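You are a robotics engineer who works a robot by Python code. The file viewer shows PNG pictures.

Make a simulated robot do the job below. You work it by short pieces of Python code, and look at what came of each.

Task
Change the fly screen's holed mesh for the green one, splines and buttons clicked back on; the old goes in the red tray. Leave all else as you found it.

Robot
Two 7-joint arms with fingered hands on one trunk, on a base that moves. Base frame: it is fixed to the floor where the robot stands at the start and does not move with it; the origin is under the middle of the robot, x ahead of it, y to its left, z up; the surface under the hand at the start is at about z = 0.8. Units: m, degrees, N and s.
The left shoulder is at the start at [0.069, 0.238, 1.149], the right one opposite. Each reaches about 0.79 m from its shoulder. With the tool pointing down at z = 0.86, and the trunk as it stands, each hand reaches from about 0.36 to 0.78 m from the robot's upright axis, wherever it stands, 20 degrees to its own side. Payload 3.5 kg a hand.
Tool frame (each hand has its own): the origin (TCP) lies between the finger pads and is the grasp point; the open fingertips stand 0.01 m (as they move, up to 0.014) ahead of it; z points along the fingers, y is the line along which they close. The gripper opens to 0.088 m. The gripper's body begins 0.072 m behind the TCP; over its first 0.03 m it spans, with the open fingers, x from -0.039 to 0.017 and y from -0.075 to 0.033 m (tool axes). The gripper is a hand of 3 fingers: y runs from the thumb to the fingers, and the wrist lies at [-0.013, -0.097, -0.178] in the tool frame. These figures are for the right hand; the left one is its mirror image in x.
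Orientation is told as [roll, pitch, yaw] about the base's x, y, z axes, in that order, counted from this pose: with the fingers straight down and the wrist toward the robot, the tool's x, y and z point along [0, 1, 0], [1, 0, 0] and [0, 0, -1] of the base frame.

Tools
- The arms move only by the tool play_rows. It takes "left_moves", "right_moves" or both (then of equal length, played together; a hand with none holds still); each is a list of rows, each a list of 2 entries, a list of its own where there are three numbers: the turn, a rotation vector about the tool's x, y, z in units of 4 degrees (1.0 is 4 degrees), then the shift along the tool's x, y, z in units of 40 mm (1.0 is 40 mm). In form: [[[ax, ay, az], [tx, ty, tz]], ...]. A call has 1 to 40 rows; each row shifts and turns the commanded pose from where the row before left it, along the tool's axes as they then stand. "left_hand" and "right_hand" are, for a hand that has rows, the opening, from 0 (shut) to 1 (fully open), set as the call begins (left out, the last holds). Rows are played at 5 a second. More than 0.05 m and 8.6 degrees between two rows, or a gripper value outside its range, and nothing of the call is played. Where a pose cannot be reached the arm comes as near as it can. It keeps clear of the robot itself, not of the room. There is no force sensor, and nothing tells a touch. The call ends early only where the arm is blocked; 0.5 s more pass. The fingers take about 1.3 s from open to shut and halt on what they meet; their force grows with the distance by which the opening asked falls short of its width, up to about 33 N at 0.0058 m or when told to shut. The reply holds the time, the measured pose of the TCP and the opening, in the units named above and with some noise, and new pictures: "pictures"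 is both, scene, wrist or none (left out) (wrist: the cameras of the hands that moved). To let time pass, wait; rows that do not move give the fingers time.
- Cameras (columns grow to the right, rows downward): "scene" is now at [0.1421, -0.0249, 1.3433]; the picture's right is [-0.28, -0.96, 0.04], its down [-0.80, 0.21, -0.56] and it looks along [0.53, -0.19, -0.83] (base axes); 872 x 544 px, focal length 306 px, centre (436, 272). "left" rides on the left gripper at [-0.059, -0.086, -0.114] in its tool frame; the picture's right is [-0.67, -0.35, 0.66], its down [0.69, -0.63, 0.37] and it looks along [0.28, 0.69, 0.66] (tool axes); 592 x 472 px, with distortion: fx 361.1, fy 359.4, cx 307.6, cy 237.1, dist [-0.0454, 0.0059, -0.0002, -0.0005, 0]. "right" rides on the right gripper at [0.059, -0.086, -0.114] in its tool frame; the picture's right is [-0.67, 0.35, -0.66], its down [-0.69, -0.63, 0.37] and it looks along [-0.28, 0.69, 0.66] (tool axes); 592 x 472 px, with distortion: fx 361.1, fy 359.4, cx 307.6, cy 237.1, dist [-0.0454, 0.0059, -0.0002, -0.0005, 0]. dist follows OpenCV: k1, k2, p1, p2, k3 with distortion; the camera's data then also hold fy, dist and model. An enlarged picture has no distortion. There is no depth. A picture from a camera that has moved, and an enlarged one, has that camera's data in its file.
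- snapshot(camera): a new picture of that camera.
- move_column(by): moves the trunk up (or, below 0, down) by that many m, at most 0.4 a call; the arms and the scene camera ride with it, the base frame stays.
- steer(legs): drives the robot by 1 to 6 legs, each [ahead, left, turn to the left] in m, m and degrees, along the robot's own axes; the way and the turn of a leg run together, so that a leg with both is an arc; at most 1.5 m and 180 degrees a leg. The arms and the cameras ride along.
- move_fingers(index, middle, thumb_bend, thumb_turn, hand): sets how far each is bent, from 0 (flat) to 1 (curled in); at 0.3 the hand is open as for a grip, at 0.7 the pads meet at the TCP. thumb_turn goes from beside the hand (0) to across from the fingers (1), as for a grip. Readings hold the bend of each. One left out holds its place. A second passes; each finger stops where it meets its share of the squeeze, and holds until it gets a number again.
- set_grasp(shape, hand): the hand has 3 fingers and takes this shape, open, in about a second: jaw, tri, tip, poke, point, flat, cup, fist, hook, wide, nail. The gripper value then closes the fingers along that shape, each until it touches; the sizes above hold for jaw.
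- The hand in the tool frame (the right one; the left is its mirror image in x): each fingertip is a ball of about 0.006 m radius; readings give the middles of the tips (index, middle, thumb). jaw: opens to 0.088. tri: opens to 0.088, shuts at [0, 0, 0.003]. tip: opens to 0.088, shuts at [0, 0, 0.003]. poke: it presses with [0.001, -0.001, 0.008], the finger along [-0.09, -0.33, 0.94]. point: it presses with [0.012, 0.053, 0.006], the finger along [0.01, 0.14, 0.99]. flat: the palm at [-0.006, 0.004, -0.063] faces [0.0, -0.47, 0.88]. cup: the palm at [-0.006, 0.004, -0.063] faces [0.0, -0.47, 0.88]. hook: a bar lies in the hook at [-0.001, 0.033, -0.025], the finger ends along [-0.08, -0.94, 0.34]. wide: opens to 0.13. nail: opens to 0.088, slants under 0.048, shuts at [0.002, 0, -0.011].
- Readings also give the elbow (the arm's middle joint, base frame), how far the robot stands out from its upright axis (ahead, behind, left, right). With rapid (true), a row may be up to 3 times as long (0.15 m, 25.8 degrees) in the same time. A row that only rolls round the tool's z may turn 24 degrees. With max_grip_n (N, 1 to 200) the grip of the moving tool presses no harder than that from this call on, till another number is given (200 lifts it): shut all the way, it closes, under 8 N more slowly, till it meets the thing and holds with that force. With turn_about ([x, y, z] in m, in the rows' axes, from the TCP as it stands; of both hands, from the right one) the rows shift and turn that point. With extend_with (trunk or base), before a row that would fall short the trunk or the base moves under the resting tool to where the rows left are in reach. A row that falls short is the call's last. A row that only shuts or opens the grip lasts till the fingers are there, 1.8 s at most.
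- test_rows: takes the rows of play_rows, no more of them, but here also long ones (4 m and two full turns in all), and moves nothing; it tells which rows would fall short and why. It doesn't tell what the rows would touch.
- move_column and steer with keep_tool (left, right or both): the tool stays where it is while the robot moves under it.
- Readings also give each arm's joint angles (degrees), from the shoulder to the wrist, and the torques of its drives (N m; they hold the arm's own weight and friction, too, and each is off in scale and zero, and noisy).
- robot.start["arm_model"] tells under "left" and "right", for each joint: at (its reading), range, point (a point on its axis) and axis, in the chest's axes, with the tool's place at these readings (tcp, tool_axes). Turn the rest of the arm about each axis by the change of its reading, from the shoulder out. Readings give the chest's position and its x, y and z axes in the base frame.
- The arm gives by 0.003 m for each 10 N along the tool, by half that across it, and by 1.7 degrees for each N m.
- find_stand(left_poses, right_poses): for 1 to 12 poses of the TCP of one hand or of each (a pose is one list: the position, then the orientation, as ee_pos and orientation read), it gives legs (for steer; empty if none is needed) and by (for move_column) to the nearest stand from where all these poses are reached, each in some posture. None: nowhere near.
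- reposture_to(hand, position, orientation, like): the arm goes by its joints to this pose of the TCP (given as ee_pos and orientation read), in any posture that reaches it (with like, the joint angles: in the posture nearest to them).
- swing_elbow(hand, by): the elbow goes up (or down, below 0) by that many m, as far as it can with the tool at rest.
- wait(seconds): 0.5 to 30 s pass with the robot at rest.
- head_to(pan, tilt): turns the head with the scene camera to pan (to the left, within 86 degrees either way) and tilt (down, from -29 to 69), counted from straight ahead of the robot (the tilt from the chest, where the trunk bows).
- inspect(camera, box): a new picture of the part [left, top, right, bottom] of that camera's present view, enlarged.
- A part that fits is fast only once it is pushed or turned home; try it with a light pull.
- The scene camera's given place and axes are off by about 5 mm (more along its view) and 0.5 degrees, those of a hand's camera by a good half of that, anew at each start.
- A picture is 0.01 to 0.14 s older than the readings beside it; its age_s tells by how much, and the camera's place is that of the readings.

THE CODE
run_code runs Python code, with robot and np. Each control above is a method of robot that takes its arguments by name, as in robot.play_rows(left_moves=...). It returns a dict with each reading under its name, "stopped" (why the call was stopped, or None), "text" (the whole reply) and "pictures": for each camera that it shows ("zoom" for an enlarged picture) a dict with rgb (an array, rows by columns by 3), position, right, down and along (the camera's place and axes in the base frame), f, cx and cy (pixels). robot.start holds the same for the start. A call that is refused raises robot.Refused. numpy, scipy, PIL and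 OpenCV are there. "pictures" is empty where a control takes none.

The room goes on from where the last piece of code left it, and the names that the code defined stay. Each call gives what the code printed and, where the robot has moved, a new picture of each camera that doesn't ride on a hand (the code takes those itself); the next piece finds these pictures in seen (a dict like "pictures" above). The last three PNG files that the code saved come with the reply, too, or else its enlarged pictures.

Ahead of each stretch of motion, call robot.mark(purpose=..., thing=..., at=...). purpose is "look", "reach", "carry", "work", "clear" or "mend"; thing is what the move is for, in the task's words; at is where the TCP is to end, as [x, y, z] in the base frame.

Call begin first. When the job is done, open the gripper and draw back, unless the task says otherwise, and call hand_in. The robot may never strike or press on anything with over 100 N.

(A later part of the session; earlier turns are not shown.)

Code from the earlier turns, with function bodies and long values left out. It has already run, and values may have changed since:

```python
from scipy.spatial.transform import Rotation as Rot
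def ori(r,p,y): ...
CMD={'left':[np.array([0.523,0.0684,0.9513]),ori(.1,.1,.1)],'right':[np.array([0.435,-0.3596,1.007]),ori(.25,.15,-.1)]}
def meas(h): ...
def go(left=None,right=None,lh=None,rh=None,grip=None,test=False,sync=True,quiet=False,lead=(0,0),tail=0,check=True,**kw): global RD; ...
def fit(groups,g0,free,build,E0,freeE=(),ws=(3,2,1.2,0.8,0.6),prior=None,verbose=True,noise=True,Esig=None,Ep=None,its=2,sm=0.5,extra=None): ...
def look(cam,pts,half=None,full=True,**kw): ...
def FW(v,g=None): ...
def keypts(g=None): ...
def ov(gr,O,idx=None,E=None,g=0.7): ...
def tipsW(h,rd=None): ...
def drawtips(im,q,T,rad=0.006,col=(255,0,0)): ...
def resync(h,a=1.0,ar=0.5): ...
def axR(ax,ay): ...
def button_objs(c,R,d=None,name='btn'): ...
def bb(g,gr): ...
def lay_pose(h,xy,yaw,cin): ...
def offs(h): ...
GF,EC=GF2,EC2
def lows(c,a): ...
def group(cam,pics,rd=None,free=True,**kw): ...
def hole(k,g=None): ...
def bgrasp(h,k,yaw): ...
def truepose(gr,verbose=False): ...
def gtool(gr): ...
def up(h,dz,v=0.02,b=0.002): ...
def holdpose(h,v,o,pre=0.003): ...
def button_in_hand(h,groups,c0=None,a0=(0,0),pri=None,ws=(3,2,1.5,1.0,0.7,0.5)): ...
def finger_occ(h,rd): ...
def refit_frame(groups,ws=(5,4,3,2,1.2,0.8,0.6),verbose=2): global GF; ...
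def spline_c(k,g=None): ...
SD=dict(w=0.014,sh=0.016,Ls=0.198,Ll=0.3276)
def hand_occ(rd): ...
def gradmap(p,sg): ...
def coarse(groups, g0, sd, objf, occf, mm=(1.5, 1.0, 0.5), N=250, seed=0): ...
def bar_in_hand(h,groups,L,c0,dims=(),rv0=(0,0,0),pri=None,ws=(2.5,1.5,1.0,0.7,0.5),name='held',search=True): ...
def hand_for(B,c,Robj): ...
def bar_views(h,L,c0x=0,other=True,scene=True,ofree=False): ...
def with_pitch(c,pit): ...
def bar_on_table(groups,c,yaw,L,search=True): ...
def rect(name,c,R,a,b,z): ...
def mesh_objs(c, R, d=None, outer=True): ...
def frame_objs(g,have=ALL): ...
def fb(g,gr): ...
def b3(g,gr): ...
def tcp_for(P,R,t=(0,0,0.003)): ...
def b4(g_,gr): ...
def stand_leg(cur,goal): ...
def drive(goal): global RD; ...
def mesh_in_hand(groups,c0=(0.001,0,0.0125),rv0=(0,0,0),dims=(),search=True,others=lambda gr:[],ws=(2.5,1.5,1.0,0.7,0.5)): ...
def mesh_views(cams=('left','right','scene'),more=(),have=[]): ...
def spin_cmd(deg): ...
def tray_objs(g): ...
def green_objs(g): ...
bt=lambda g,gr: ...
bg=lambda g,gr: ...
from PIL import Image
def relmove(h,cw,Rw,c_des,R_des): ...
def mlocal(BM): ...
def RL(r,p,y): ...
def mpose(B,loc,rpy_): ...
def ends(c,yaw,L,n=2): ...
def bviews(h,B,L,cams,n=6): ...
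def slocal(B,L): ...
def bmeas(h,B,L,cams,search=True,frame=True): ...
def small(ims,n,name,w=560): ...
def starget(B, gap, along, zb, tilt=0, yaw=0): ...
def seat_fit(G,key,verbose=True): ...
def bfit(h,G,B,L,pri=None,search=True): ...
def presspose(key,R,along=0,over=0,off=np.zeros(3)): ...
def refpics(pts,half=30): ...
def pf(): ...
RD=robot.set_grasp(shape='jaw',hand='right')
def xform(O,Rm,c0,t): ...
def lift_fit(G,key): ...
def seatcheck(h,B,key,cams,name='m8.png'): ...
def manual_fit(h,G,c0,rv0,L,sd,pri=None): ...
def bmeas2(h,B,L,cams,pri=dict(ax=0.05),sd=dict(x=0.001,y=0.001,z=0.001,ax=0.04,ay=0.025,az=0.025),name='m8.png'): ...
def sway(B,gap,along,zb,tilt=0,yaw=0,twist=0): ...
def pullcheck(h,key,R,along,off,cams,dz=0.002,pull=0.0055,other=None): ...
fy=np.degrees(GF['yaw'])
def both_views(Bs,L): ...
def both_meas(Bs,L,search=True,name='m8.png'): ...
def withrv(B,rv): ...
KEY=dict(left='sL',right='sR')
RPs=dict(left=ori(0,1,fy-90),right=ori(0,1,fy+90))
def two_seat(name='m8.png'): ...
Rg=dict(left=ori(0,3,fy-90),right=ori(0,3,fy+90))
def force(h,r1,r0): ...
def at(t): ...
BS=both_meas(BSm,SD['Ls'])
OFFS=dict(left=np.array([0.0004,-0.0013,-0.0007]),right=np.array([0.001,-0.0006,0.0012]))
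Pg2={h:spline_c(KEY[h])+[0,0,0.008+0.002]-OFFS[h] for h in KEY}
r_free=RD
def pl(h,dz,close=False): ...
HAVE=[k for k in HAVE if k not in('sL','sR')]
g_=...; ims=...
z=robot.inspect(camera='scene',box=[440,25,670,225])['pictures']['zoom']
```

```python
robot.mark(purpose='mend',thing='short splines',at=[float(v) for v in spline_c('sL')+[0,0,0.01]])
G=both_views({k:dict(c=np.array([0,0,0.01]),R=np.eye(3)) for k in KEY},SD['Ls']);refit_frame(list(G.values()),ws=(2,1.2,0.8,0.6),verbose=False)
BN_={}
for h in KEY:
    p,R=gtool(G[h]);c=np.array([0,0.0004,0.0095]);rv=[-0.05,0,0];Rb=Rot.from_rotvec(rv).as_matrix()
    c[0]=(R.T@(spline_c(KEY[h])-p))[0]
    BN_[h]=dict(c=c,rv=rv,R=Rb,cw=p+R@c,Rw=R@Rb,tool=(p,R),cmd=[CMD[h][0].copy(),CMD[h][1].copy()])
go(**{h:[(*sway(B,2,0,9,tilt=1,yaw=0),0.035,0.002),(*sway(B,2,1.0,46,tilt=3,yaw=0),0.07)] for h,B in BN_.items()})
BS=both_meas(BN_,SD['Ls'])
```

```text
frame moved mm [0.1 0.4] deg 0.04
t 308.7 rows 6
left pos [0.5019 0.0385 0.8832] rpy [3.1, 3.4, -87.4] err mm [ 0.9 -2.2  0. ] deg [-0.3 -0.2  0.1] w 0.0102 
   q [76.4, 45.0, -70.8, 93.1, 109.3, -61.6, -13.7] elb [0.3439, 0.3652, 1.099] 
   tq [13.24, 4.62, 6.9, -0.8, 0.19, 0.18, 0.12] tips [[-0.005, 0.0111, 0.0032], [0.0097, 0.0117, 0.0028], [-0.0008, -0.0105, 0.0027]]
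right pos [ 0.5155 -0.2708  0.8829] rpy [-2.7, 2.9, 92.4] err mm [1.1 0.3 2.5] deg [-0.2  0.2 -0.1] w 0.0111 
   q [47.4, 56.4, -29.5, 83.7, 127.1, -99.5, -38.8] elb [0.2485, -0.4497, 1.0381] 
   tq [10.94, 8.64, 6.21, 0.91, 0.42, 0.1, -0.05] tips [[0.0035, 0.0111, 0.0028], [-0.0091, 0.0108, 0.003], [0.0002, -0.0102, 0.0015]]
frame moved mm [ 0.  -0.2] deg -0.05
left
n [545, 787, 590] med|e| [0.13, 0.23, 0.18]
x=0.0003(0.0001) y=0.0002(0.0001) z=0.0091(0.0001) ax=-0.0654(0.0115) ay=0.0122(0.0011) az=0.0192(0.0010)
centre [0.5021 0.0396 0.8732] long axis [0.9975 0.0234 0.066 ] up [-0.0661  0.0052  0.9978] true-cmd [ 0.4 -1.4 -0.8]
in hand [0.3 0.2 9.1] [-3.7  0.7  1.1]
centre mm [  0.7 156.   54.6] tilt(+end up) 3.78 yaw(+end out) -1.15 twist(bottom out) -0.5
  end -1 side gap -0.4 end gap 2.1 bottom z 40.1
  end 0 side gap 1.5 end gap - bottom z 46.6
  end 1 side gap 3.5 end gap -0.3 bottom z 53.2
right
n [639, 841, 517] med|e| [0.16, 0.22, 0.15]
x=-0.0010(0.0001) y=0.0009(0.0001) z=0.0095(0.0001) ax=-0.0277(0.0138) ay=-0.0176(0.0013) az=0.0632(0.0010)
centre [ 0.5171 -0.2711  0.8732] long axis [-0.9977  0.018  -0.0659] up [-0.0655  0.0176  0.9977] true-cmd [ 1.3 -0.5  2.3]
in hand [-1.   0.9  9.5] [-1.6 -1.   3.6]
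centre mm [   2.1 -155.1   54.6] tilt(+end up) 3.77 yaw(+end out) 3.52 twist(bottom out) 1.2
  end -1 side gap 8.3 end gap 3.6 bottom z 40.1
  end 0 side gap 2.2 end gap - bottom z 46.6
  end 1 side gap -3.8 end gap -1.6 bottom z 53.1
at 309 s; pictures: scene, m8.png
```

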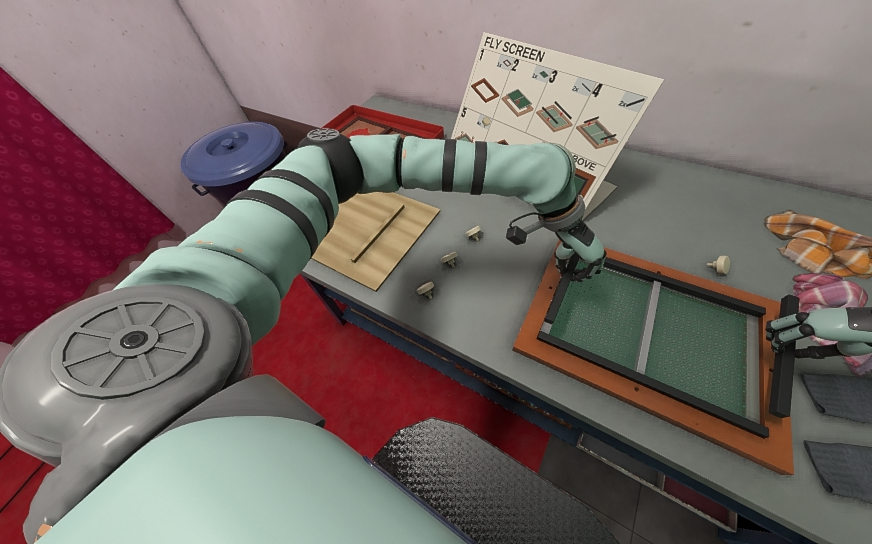

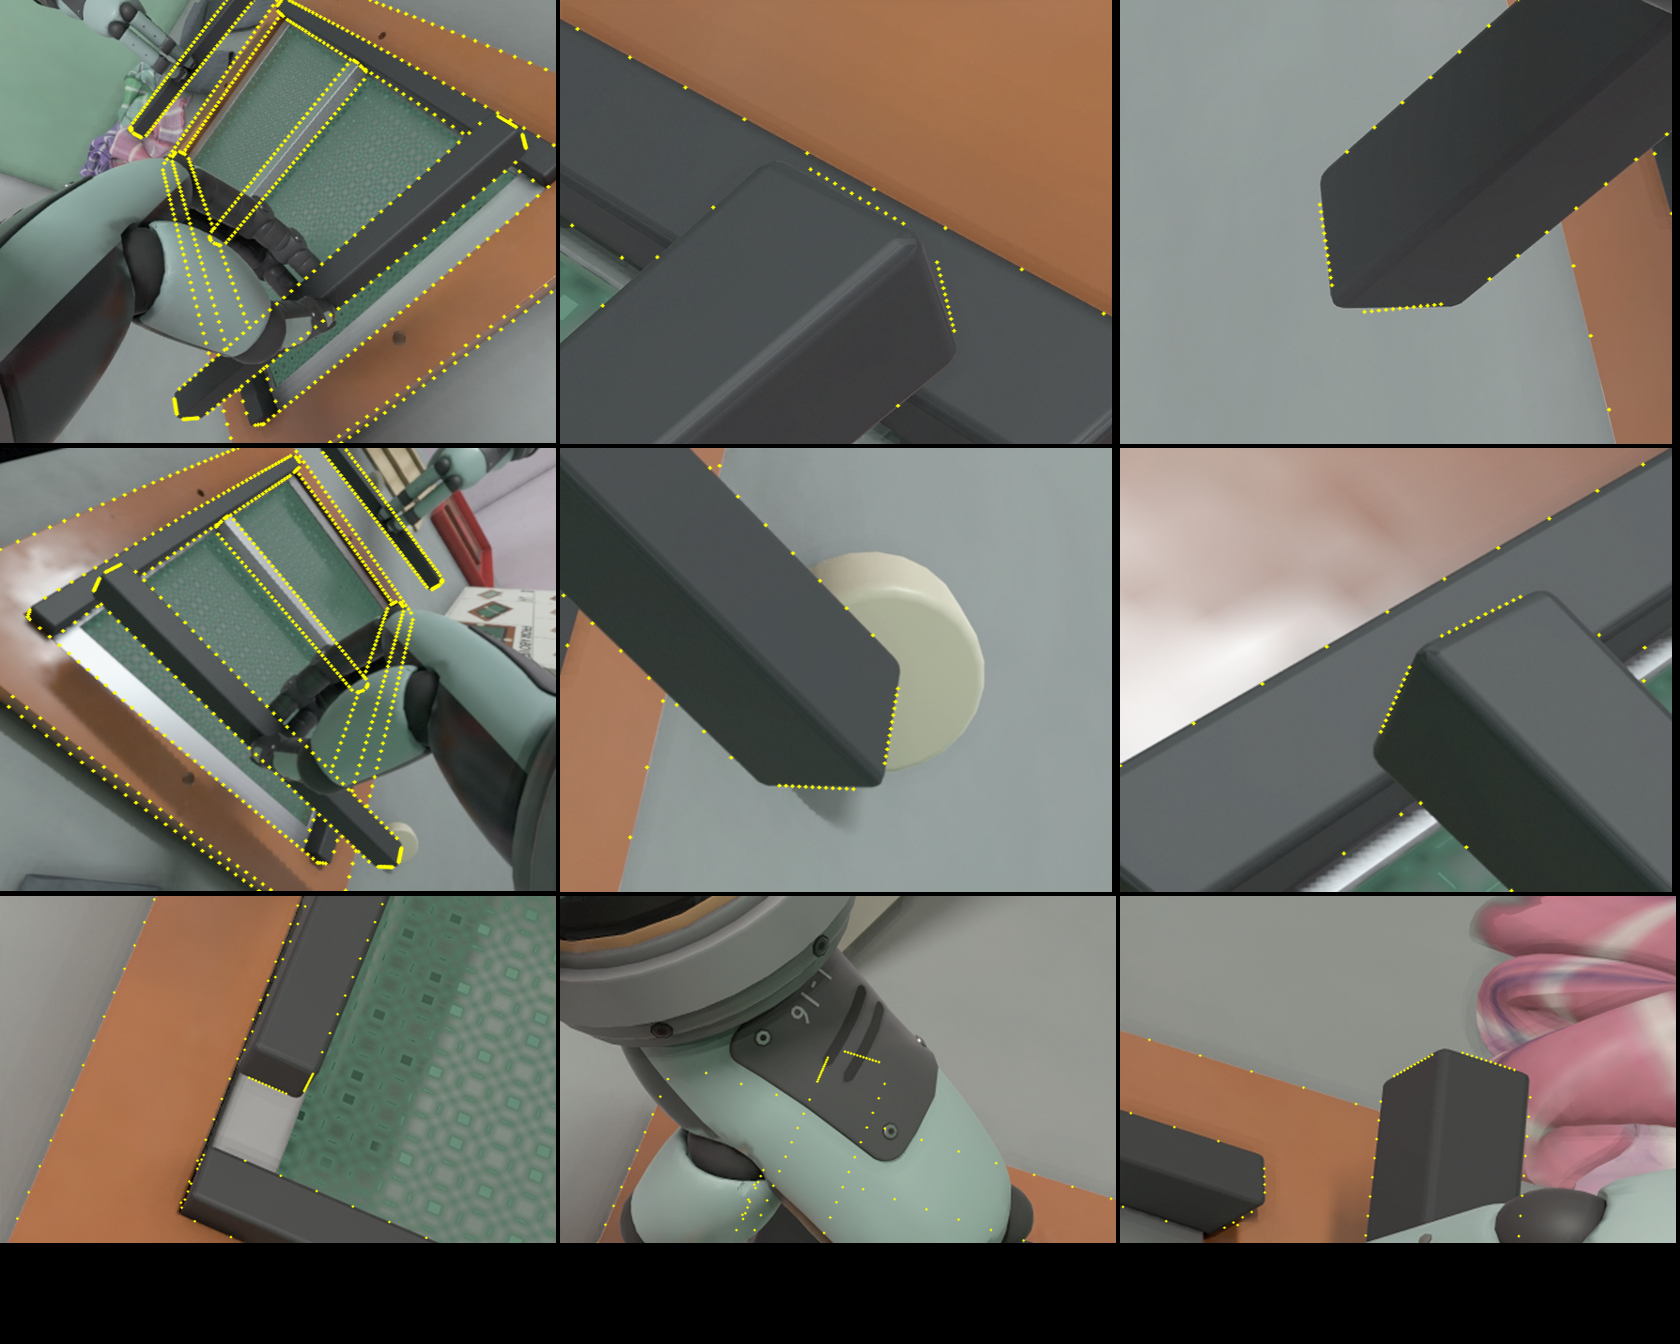

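```python
BSm=dict(left=withrv(BS['left'],[-0.06,0.006,0.012]),right=withrv(BS['right'],[-0.045,-0.004,0.01]))
W={}
for h,g in(('left',2.5),('right',6.0)):
    B=BSm[h];W[h]=[(*sway(B,g,1.6,22,tilt=4.5,yaw=0),0.06,0.003),(*sway(B,g,1.3,12,tilt=5,yaw=0),0.03,0.0005),(*sway(B,g,-0.9,10,tilt=4.8,yaw=0),0.015,0.0004),(*sway(B,g,-1.0,3.5,tilt=2.2,yaw=0),0.025,0.0005),(*sway(B,g,-0.4,-1.5,tilt=0,yaw=0),0.025)]
go(**W)
BS=both_meas(BSm,SD['Ls'])
```

```text
t 311.4 rows 11
left pos [0.5002 0.0379 0.8355] rpy [-0.6, 3.6, -86.8] err mm [-0.3 -1.7  0.4] deg [-0.2  0.1  0.2] w 0.0103 
   q [73.1, 41.2, -72.8, 86.6, 110.4, -59.7, -18.5] elb [0.3438, 0.3539, 1.0747] 
   tq [14.22, 4.57, 6.47, -0.28, 0.09, 0.33, 0.23] tips [[-0.0045, 0.0098, 0.0027], [0.0091, 0.0112, 0.0031], [0.0008, -0.0114, 0.0018]]
right pos [ 0.5135 -0.2666  0.8335] rpy [0.0, 2.9, 93.1] err mm [1.4 1.1 1.1] deg [-0.4 -0.  -0. ] w 0.0112 
   q [45.8, 52.0, -31.3, 78.2, 124.0, -98.5, -43.0] elb [0.2511, -0.4359, 1.0159] 
   tq [11.84, 8.29, 6.25, 1.6, 0.43, 0.07, -0.02] tips [[0.0035, 0.0111, 0.0028], [-0.009, 0.01, 0.0026], [0.0002, -0.0102, 0.0015]]
frame moved mm [-0.9  0.2] deg 0.05
left
n [525, 782, 498] med|e| [0.1, 0.21, 0.18]
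x=0.0004(0.0001) y=0.0003(0.0001) z=0.0095(0.0001) ax=-0.0314(0.0129) ay=0.0219(0.0014) az=0.0183(0.0011)
centre [0.501  0.039  0.8249] long axis [0.9992 0.0373 0.0119] up [-0.0108 -0.0299  0.9995] true-cmd [ 0.1 -0.8 -0.8]
in hand [0.4 0.3 9.5] [-1.8  1.3  1. ]
centre mm [  0.6 155.3   6.3] tilt(+end up) 0.68 yaw(+end out) -0.41 twist(bottom out) 1.7
  end -1 side gap 1.3 end gap 1.3 bottom z -2.9
  end 0 side gap 2.0 end gap - bottom z -1.7
  end 1 side gap 2.7 end gap -0.0 bottom z -0.6
right
n [585, 805, 447] med|e| [0.14, 0.2, 0.14]
x=-0.0012(0.0001) y=0.0007(0.0001) z=0.0094(0.0001) ax=-0.0375(0.0136) ay=-0.0297(0.0012) az=0.0467(0.0010)
centre [ 0.5145 -0.2677  0.824 ] long axis [-0.9995 -0.008  -0.0322] up [-0.0323  0.0115  0.9994] true-cmd [ 1.1 -0.4  0.9]
in hand [-1.2  0.7  9.4] [-2.1 -1.7  2.7]
centre mm [   0.4 -151.8    5.3] tilt(+end up) 1.84 yaw(+end out) 2.08 twist(bottom out) 0.7
  end -1 side gap 9.2 end gap 1.4 bottom z -5.8
  end 0 side gap 5.6 end gap - bottom z -2.7
  end 1 side gap 2.0 end gap 0.1 bottom z 0.5
at 311 s; pictures: scene, m8.png
```

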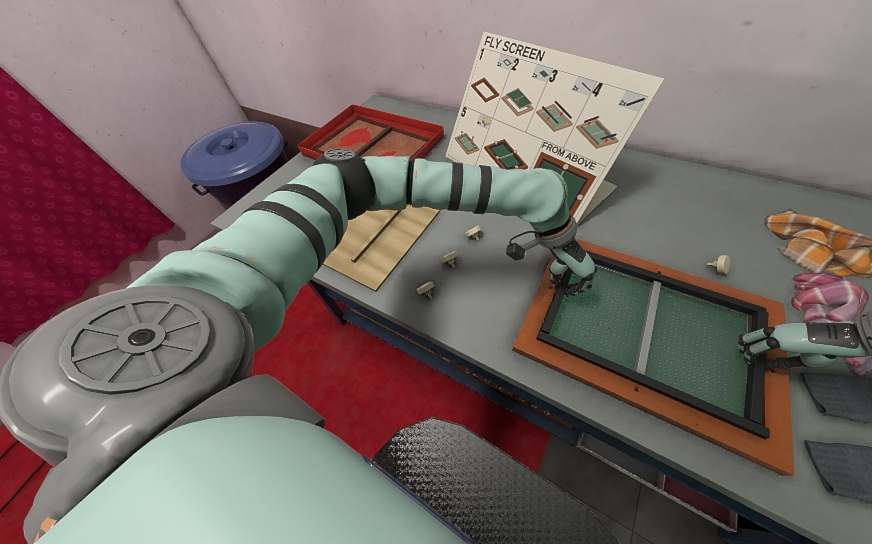

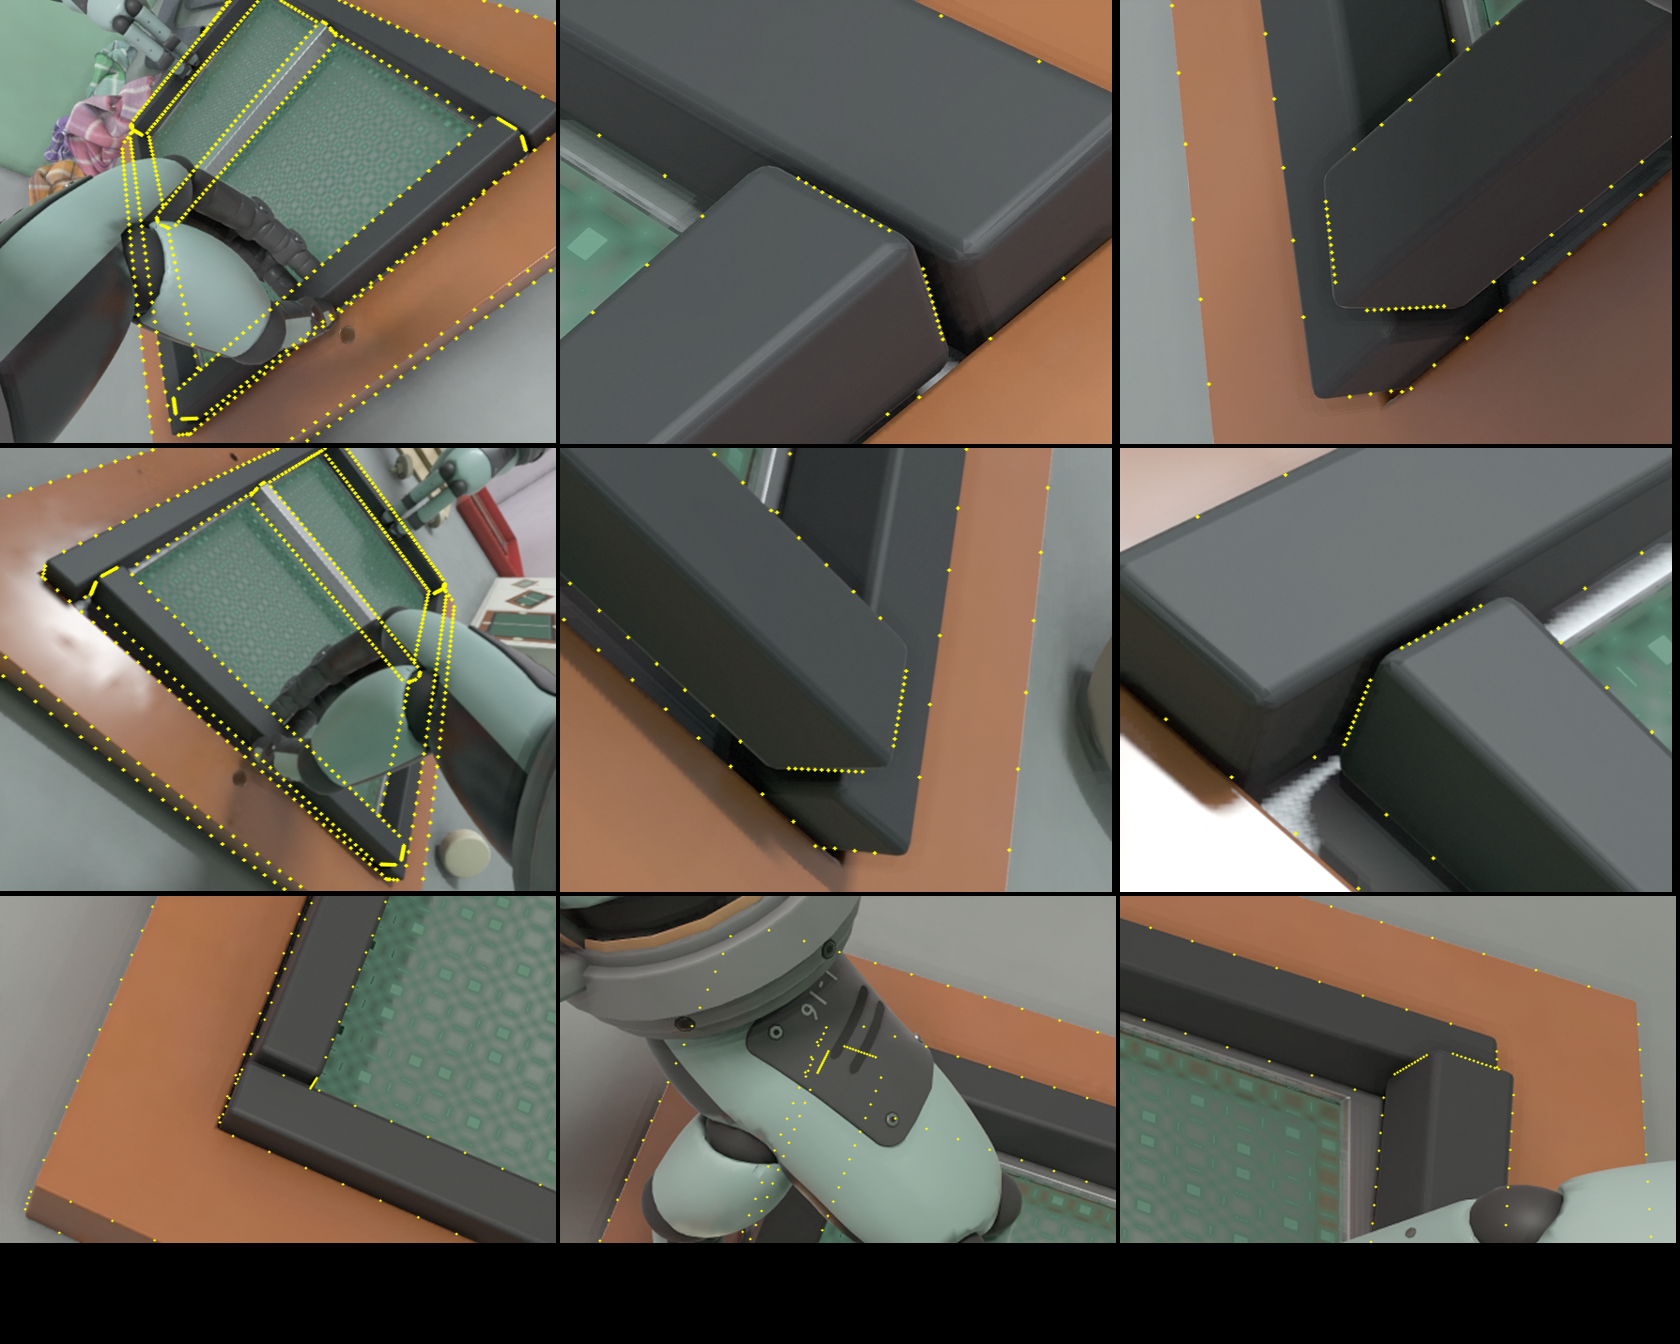

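```python
BSm=dict(left=withrv(BS['left'],[-0.045,BS['left']['rv'][1],BS['left']['rv'][2]]),right=withrv(BS['right'],[-0.04,-0.028,0.04]))
go(left=[(*sway(BSm['left'],0.4,0,-1.8,tilt=0,yaw=0),0.008,0.0003),(*sway(BSm['left'],0.5,0,-5.0,tilt=0,yaw=0),0.008)],
   right=[(*sway(BSm['right'],4.5,0,-2.6,tilt=0,yaw=0),0.015,0.0003),(*sway(BSm['right'],0.4,0,-2.8,tilt=0,yaw=0),0.012,0.0003),(*sway(BSm['right'],0.5,0,-5.0,tilt=0,yaw=0),0.008)])
robot.mark(purpose='work',thing='short splines',at=[float(v) for v in spline_c('sL')+[0,0,0.017]])
go(**{h:[(CMD[h][0]+[0,0,0.007],CMD[h][1],0.04,0.003),(presspose(KEY[h],RPs[h],0,-0.004,OFFS[h]),RPs[h],0.04)] for h in KEY},lh=0.2,rh=0.2,lead=(2,2),quiet=True);r_free=RD
G=two_seat('d.png')
```

```text
t 313.5 rows 8
left pos [0.5001 0.0401 0.8325] rpy [-1.3, 2.7, -86.4] err mm [ 0.1 -1.3  0.6] deg [-0.2  0.1  0.2] w 0.0081 
   q [72.2, 41.3, -72.2, 86.2, 111.1, -59.2, -19.4] elb [0.3391, 0.3555, 1.071] 
   tq [13.31, 4.86, 6.34, -0.71, 0.11, 0.21, 0.13] tips [[-0.0045, 0.0111, 0.0039], [0.009, 0.0127, 0.0042], [0.0009, -0.0115, 0.0032]]
right pos [ 0.5131 -0.2738  0.8309] rpy [1.4, 2.2, 95.1] err mm [ 0.9 -0.8  0.7] deg [-0.2 -0.3  0.2] w 0.0112 
   q [46.9, 51.5, -31.8, 74.6, 127.1, -101.6, -45.0] elb [0.2554, -0.4336, 1.0161] 
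   tq [11.3, 9.18, 5.96, 1.69, 0.36, -0.02, -0.05] tips [[0.005, 0.0115, 0.0019], [-0.0101, 0.0107, 0.003], [0.0002, -0.0102, 0.0015]]
frame moved mm [ 0.1 -0.3] deg -0.03
sL off seat mm: along -0.4 side -0.7 up 0.5; ends up -0.5 1.4
left true-cmd [ 0.3 -1.2 -0.5] tcp over rim 22.7
sR off seat mm: along -0.3 side -0.3 up 0.8; ends up 0.4 1.2
right true-cmd [ 0.6 -0.5  0.5] tcp over rim 21.8
at 316 s; pictures: scene, d.png
```

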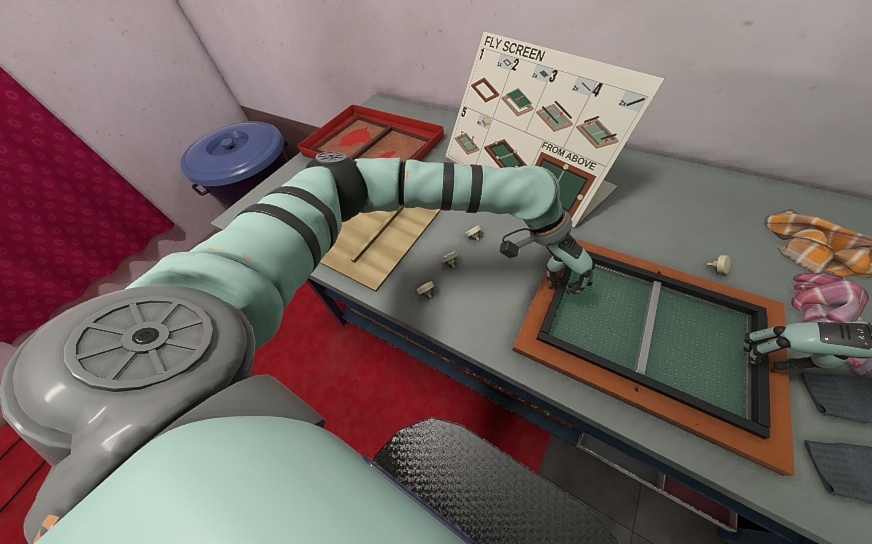

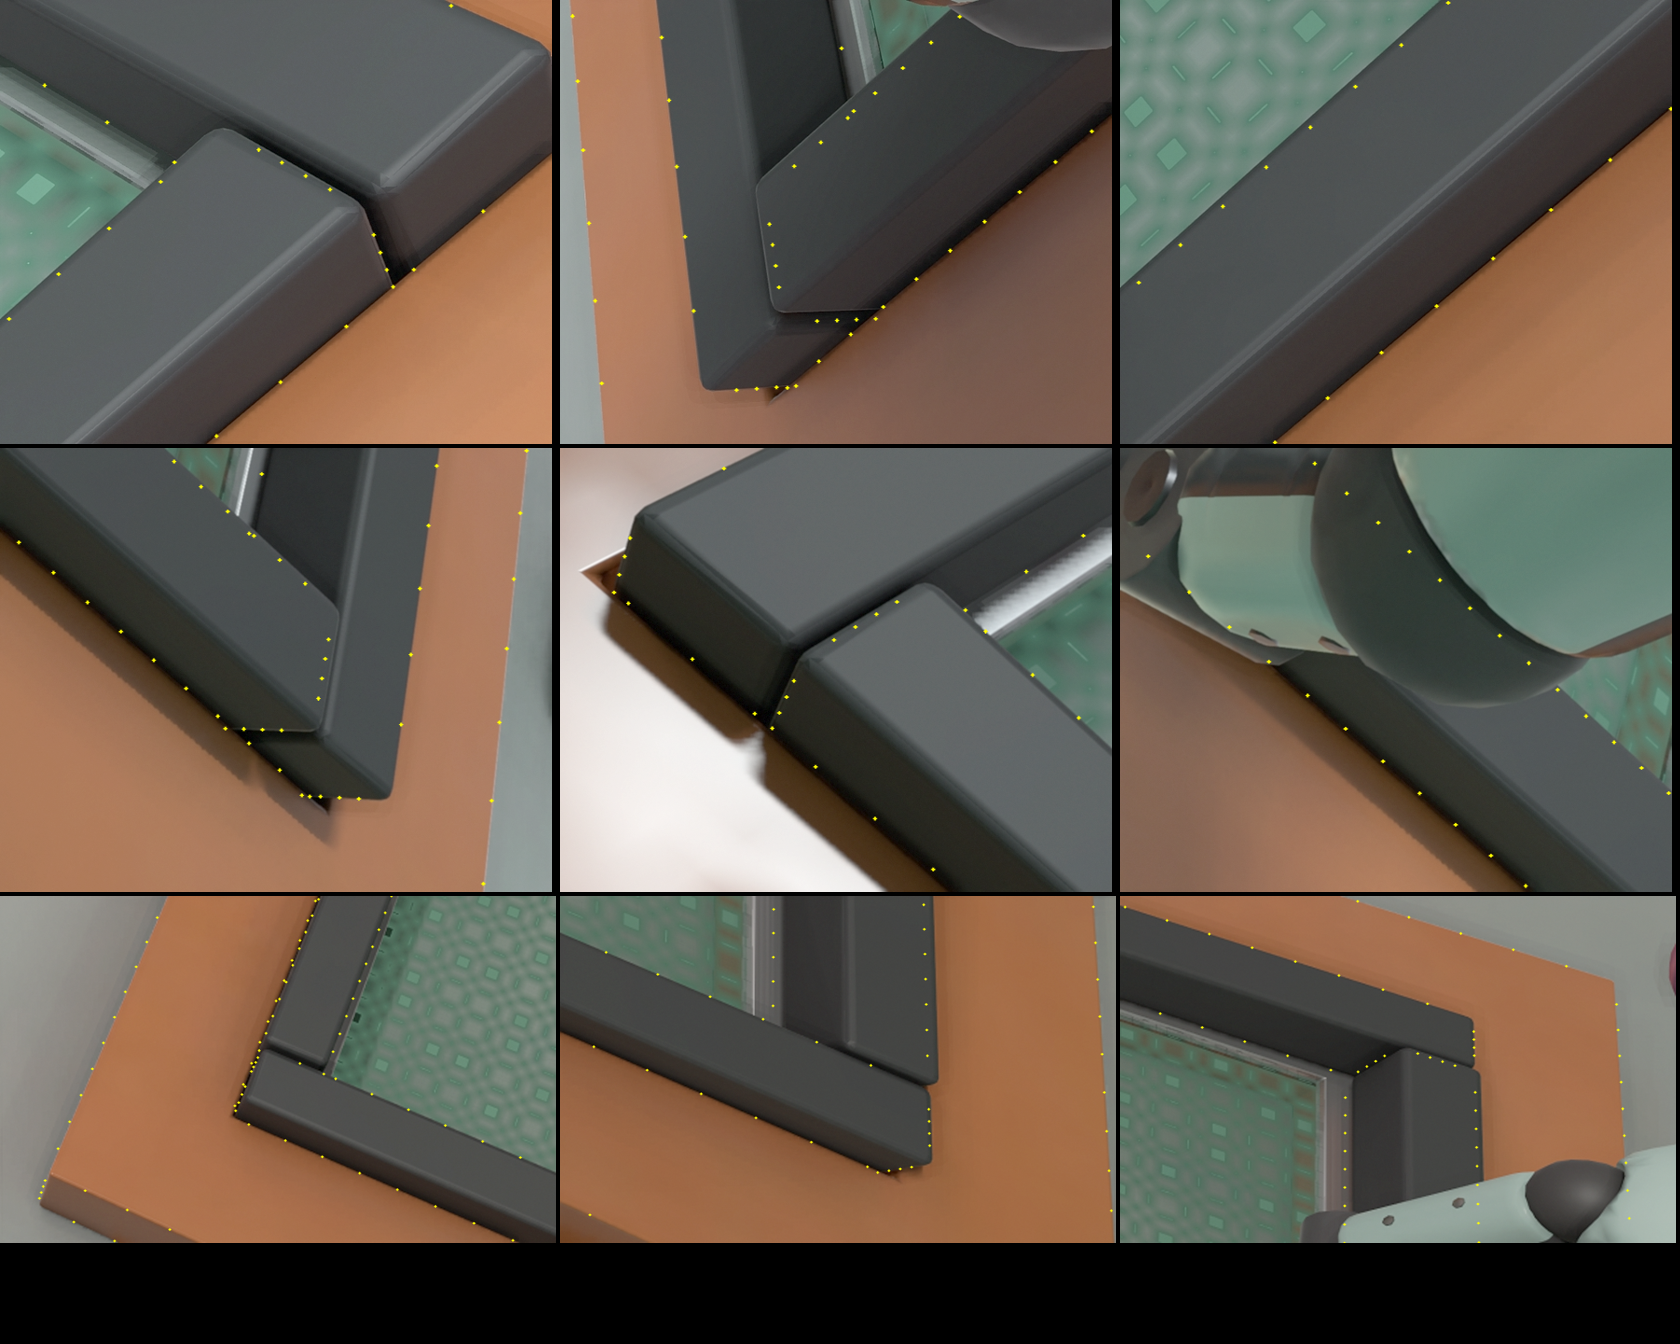

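```python
def prs(h,over): return [(presspose(KEY[h],RPs[h],0,0.0,OFFS[h]),RPs[h],0.015,0.001),(presspose(KEY[h],RPs[h],0,over,OFFS[h]),RPs[h],0.02)]
def unl(h): return [(presspose(KEY[h],RPs[h],0,-0.003,OFFS[h]),RPs[h],0.05)]
go(left=prs('left',0.0185),lh=0.03,lead=(2,0),tail=3);print(force('left',RD,[r_free]))
G=two_seat('d.png')
t=RD['left_fingertips'];assert t[0][1]>t[2][1]+0.005,t
go(left=unl('left'),right=prs('right',0.0185),rh=0.03,lead=(0,3),tail=3,sync=False);print(force('right',RD,[r_free]))
G=two_seat('d.png')
go(right=unl('right'))
G=two_seat('m8.png')
```

```text
t 318.9 rows 12
left pos [0.5012 0.0386 0.8375] rpy [0.5, 0.1, -87.1] err mm [ 1.1 -2.9 18.2] deg [-0.9 -0.5  0.2] w 0.003 
   q [70.5, 41.7, -70.2, 86.2, 111.1, -57.8, -23.1] elb [0.3367, 0.3637, 1.0629] 
   tq [-2.18, 3.49, -8.31, -4.33, -2.19, -2.32, -0.15] tips [[-0.0053, 0.0066, 0.003], [0.0091, 0.0056, 0.0024], [0.0, -0.0078, 0.0032]]
(array([  2.6,  -2.1, -39.4]), np.float64(-37.2))
frame moved mm [ 0.4 -0.2] deg 0.01
sL off seat mm: along -0.0 side -0.3 up 0.0; ends up 0.1 -0.0
left true-cmd [ 0.8 -3.4 16.9] tcp over rim 17.6
sR off seat mm: along -0.3 side -0.1 up 0.7; ends up 0.2 1.3
right true-cmd [-0.7 -0.5  1.9] tcp over rim 23.2
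t 322.7 rows 13
left pos [0.5006 0.0402 0.8426] rpy [0.1, 0.4, -87.2] err mm [ 0.1 -1.2  1.8] deg [-0.6 -0.1  0.1] w 0.0046 
   q [71.1, 41.8, -70.1, 86.3, 111.8, -58.9, -22.3] elb [0.3397, 0.3597, 1.067] 
   tq [13.71, 3.86, 6.48, -0.3, 0.18, 0.24, 0.2] tips [[-0.0048, 0.0075, 0.0035], [0.0091, 0.008, 0.0046], [-0.001, -0.0085, 0.0019]]
right pos [ 0.5151 -0.2703  0.8376] rpy [-0.6, 1.1, 92.6] err mm [ 1.4  2.3 20.2] deg [-0.1 -0.6 -0.1] w 0.0039 
   q [45.9, 51.6, -30.3, 75.4, 125.6, -98.8, -45.3] elb [0.256, -0.4371, 1.0113] 
   tq [-4.29, 0.55, -5.57, -3.58, -2.44, -1.35, -0.4] tips [[0.0048, 0.0049, 0.0016], [-0.0088, 0.0014, 0.0015], [0.0001, -0.0012, 0.0006]]
(array([  3.2,   5.5, -40.5]), np.float64(-34.5))
frame moved mm [-0.1  0.2] deg 0.03
sL off seat mm: along -0.0 side -0.1 up -0.0; ends up -0.3 0.3
left true-cmd [ 0.5 -0.9  0.2] tcp over rim 22.4
sR off seat mm: along -0.0 side 0.0 up 0.0; ends up -0.2 0.2
right true-cmd [ 1.6  1.1 19.2] tcp over rim 18.0
t 324.0 rows 3
right pos [ 0.5149 -0.2727  0.8411] rpy [-0.2, 1.3, 92.8] err mm [ 1.3 -0.3  2.2] deg [-0.3 -0.2  0.1] w 0.0021 
   q [45.7, 52.8, -30.3, 77.5, 126.3, -99.0, -43.8] elb [0.2527, -0.4366, 1.0152] 
   tq [11.46, 8.14, 5.93, 1.31, 0.54, -0.01, -0.03] tips [[0.0053, 0.0068, 0.0042], [-0.0095, 0.0066, 0.0029], [0.0, -0.0072, 0.0022]]
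frame moved mm [-0.  -0.1] deg -0.0
sL off seat mm: along -0.1 side -0.2 up -0.3; ends up -0.7 0.1
left true-cmd [ 2.9 -2.6 -0.6] tcp over rim 21.6
sR off seat mm: along 0.0 side -0.0 up 0.0; ends up -0.1 0.1
right true-cmd [ 0.9 -0.5  1.5] tcp over rim 21.8
at 324 s; pictures: scene, d.png, m8.png
```

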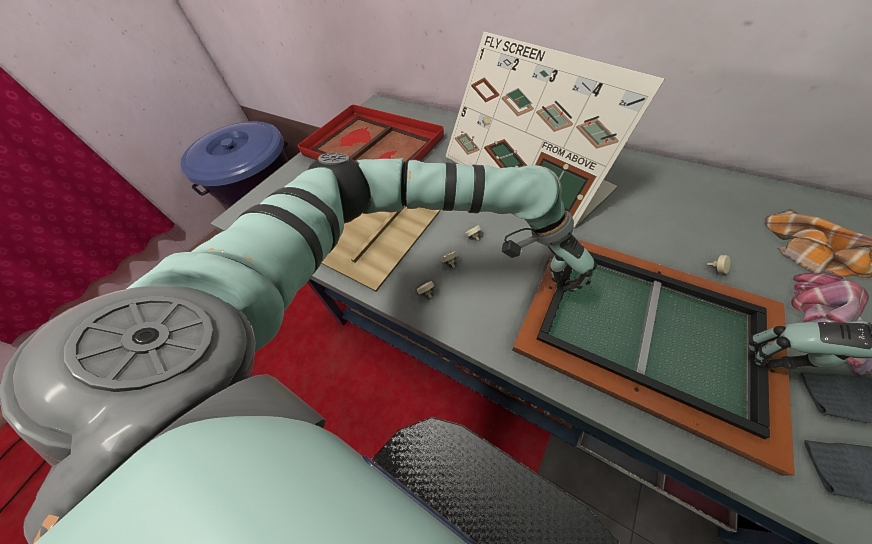

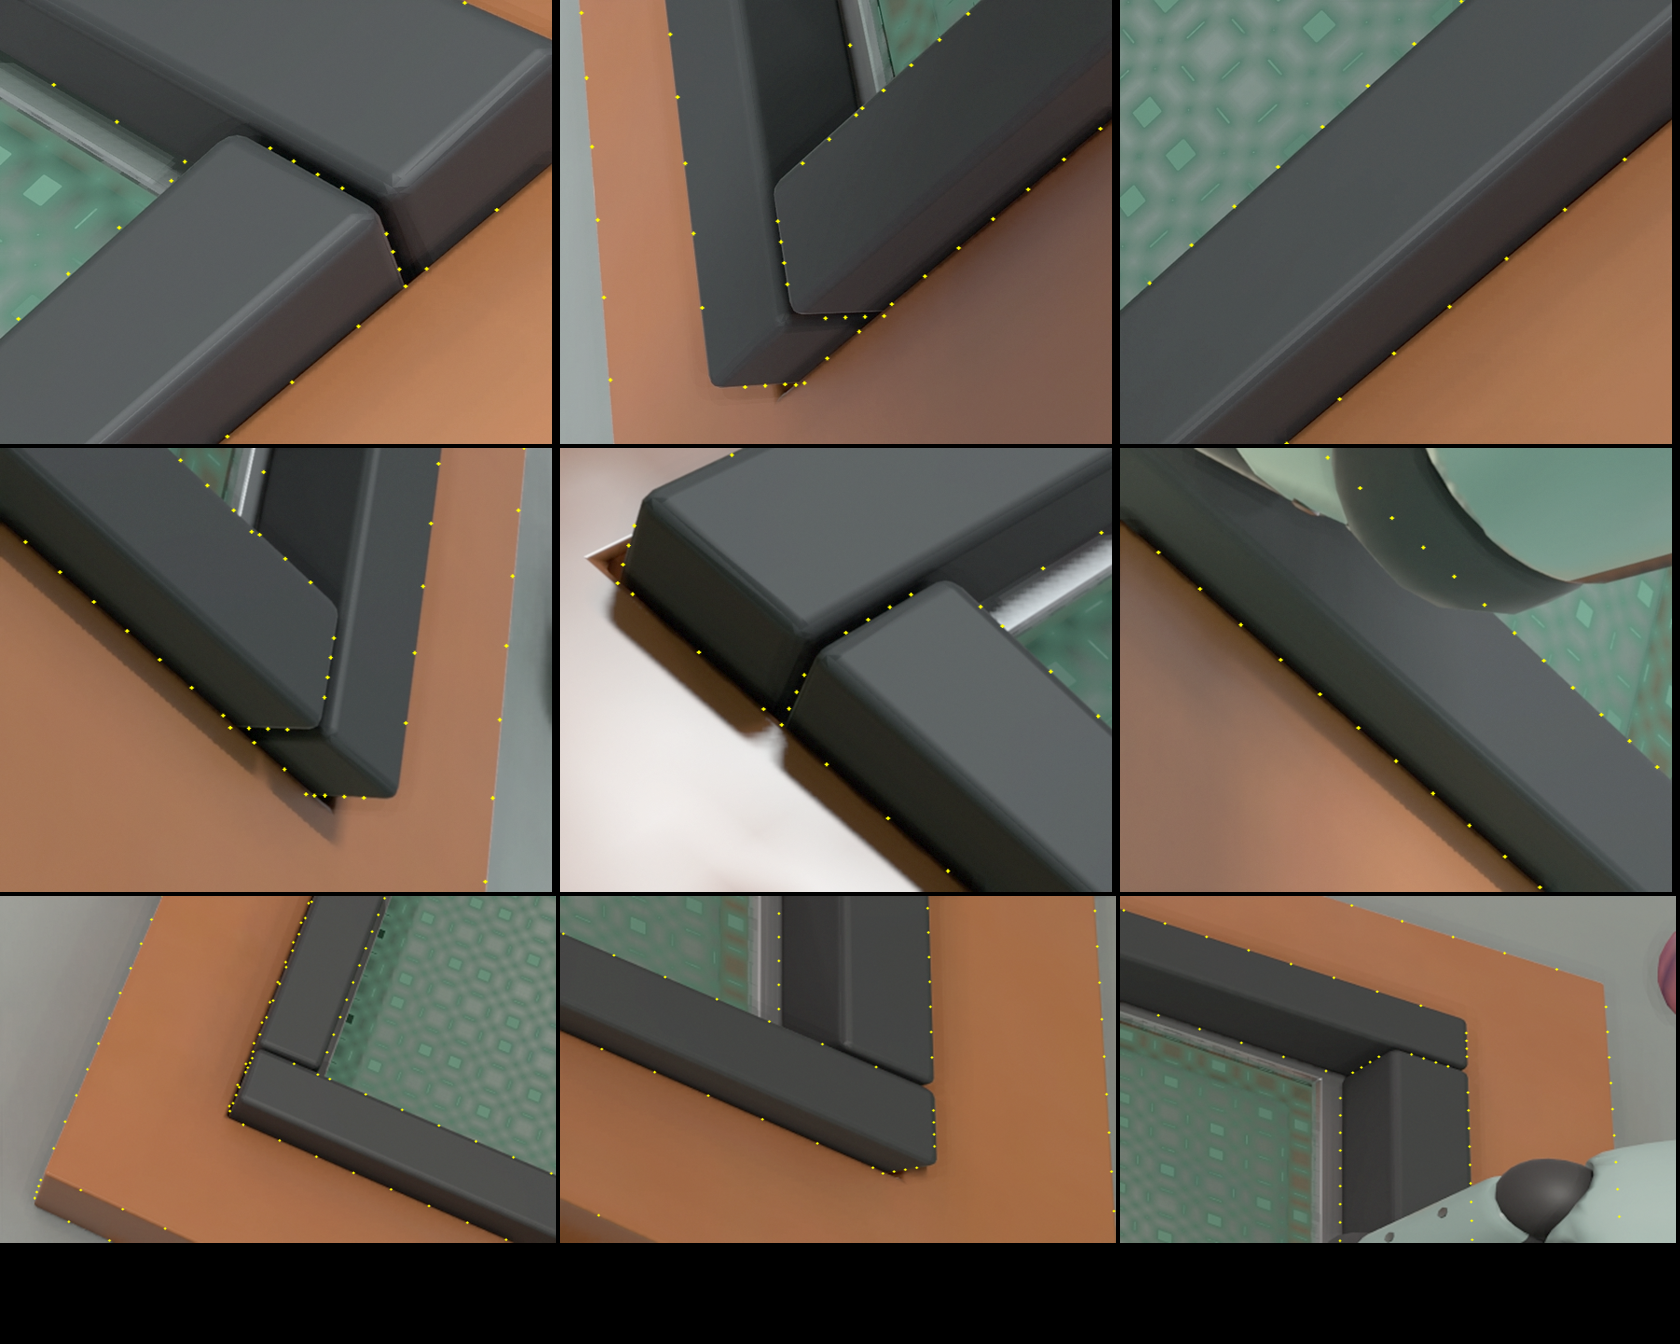

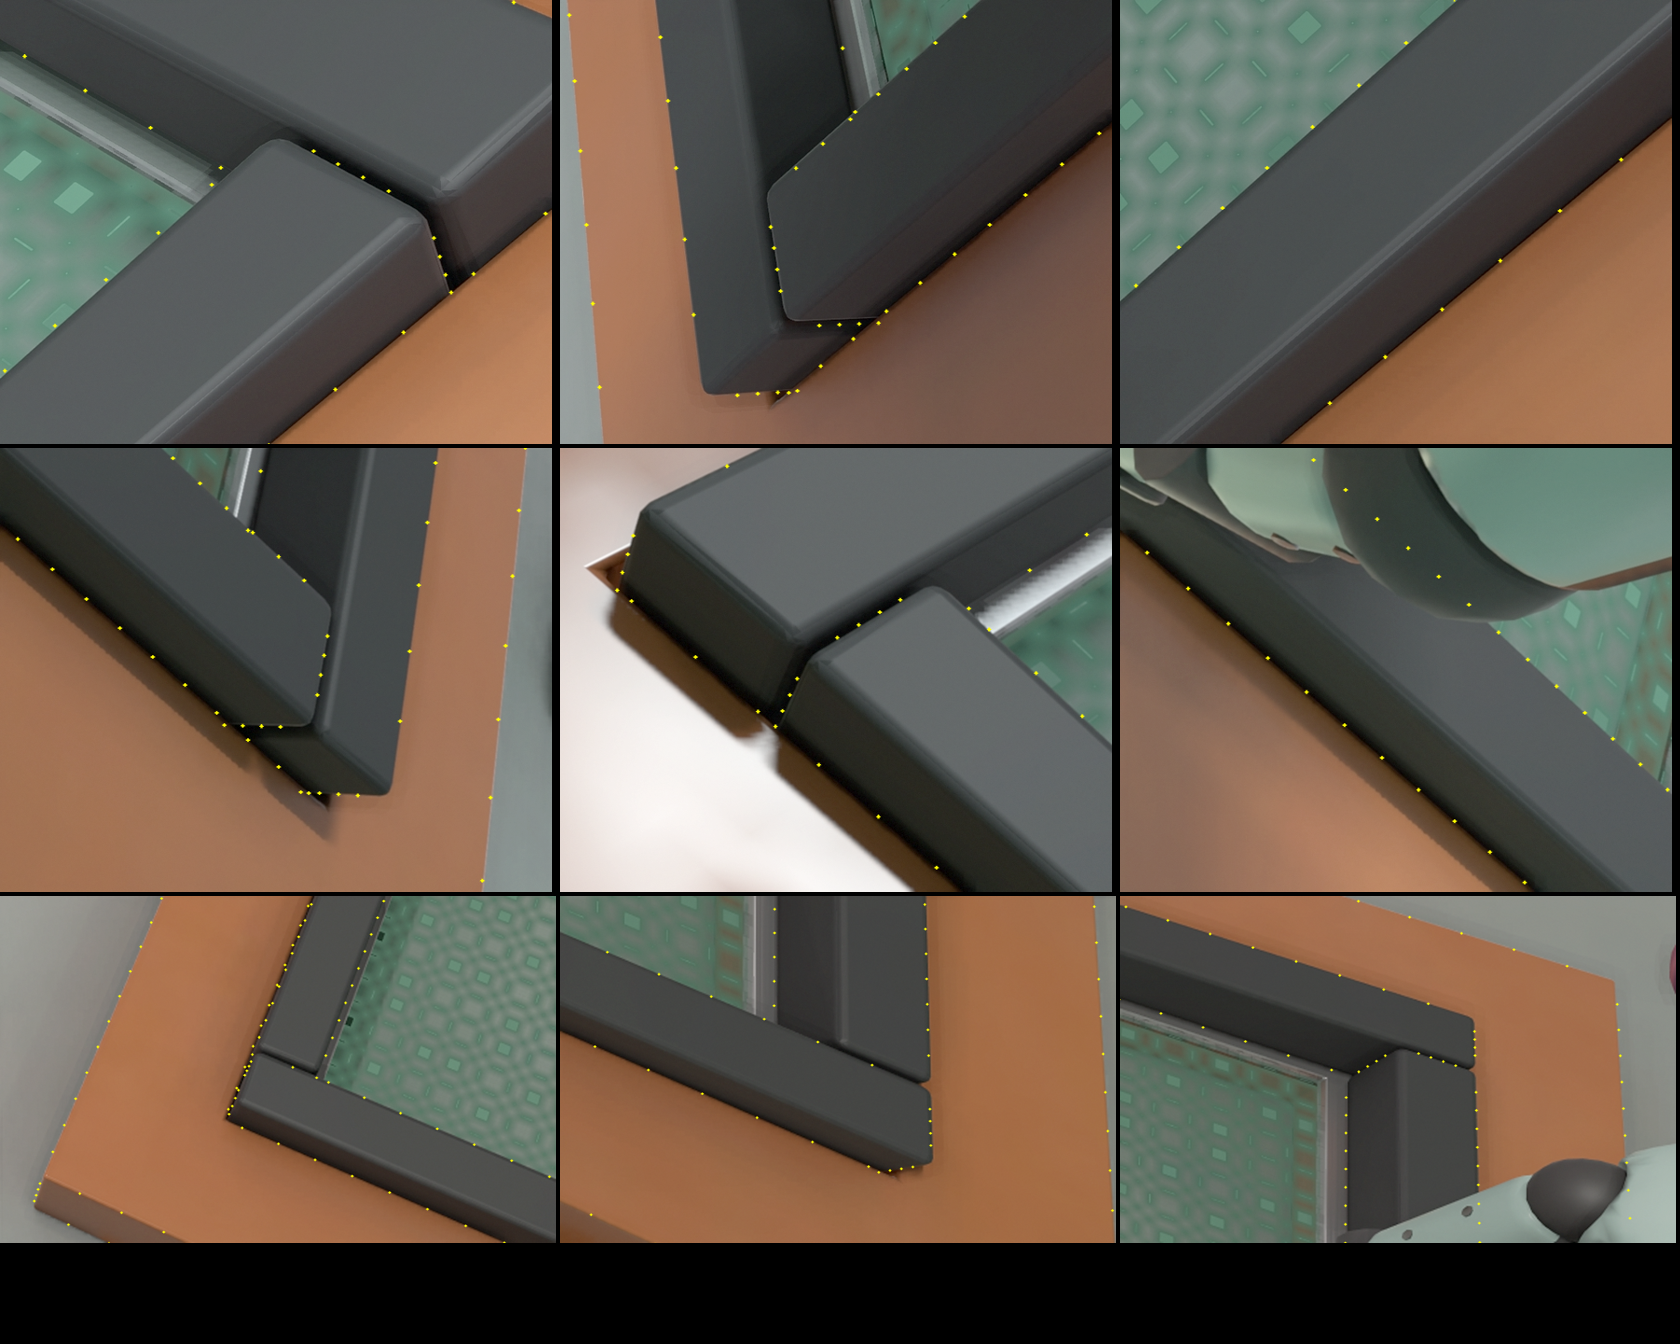

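```python
Rg=dict(left=ori(0,1,fy-90),right=ori(0,1,fy+90))
Pg2={h:spline_c(KEY[h])+[0,0,0.008+0.0022]-OFFS[h]+Rg[h][:,1]*0.0002 for h in KEY}
go(**{h:[(Pg2[h]+[0,0,0.009],Rg[h],0.04,0.002),(Pg2[h],Rg[h],0.03)] for h in KEY},lh=0.2,rh=0.2,lead=(2,2));r_free=RD
for h in KEY: t=RD[h+'_fingertips'];assert t[0][1]>0.011 and t[2][1]<-0.011,t
G=two_seat('d.png');T0={h:gtool(G[h])[0] for h in KEY}
for h in KEY: p,R=gtool(G[h]);print(h,'spline in tool',np.round(R.T@(spline_c(KEY[h])-p)*1000,1))
go(left=[],lh=0.0,grip=6,tail=4)
print(force('left',RD,[r_free]));G=two_seat('m8.png')
```

```text
t 326.2 rows 4
left pos [0.5019 0.0399 0.8313] rpy [0.0, 0.5, -87.2] err mm [ 1.6 -1.4  0.3] deg [-0.5 -0.   0.1] w 0.0158 
   q [70.1, 41.8, -70.3, 86.7, 110.5, -58.0, -22.5] elb [0.3367, 0.3609, 1.0627] 
   tq [13.8, 4.59, 7.01, -0.35, 0.2, 0.16, 0.15] tips [[-0.005, 0.014, 0.0028], [0.0094, 0.0148, 0.0037], [0.0004, -0.0149, 0.0025]]
right pos [ 0.5141 -0.2726  0.8306] rpy [-0.1, 1.3, 92.8] err mm [ 0.5 -0.2  1.5] deg [-0.3 -0.1  0.1] w 0.0175 
   q [45.2, 51.9, -30.4, 76.4, 125.4, -98.4, -45.1] elb [0.2512, -0.436, 1.0126] 
   tq [11.14, 8.48, 5.96, 1.6, 0.46, 0.07, -0.07] tips [[0.0053, 0.014, 0.0037], [-0.0084, 0.0156, 0.0031], [-0.0004, -0.0152, 0.002]]
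frame moved mm [-0.6  0. ] deg -0.03
sL off seat mm: along -0.2 side -0.1 up -0.1; ends up -0.4 0.2
left true-cmd [ 1.1 -1.1 -0.5] tcp over rim 11.9
sR off seat mm: along 0.0 side -0.2 up -0.2; ends up -0.3 -0.0
right true-cmd [ 1.  -0.6  1.9] tcp over rim 12.4
left spline in tool [-1.2  0.  10.4]
right spline in tool [ 0.8  0.1 10.9]
t 327.6 rows 4
left pos [0.5017 0.0398 0.8309] rpy [0.0, 0.5, -87.2] err mm [ 1.4 -1.5 -0.1] deg [-0.5 -0.   0.1] w 0.0082 
   q [70.1, 41.8, -70.3, 86.7, 110.5, -58.0, -22.6] elb [0.3367, 0.3609, 1.0627] 
   tq [13.5, 4.1, 6.96, 0.3, 0.3, 0.25, 0.2] tips [[-0.0049, 0.0113, 0.0031], [0.0102, 0.0108, 0.0041], [-0.0004, -0.012, 0.0023]]
(array([-0.6, -0.9, -0.3]), np.float64(0.4))
frame moved mm [ 0.1 -0. ] deg 0.0
sL off seat mm: along -0.1 side -0.2 up -0.2; ends up -0.4 0.1
left true-cmd [ 0.9 -1.2 -0.9] tcp over rim 11.5
sR off seat mm: along -0.0 side -0.2 up -0.2; ends up -0.4 0.0
right true-cmd [ 1.5 -0.4  1.3] tcp over rim 11.8
at 328 s; pictures: scene, d.png, m8.png
```

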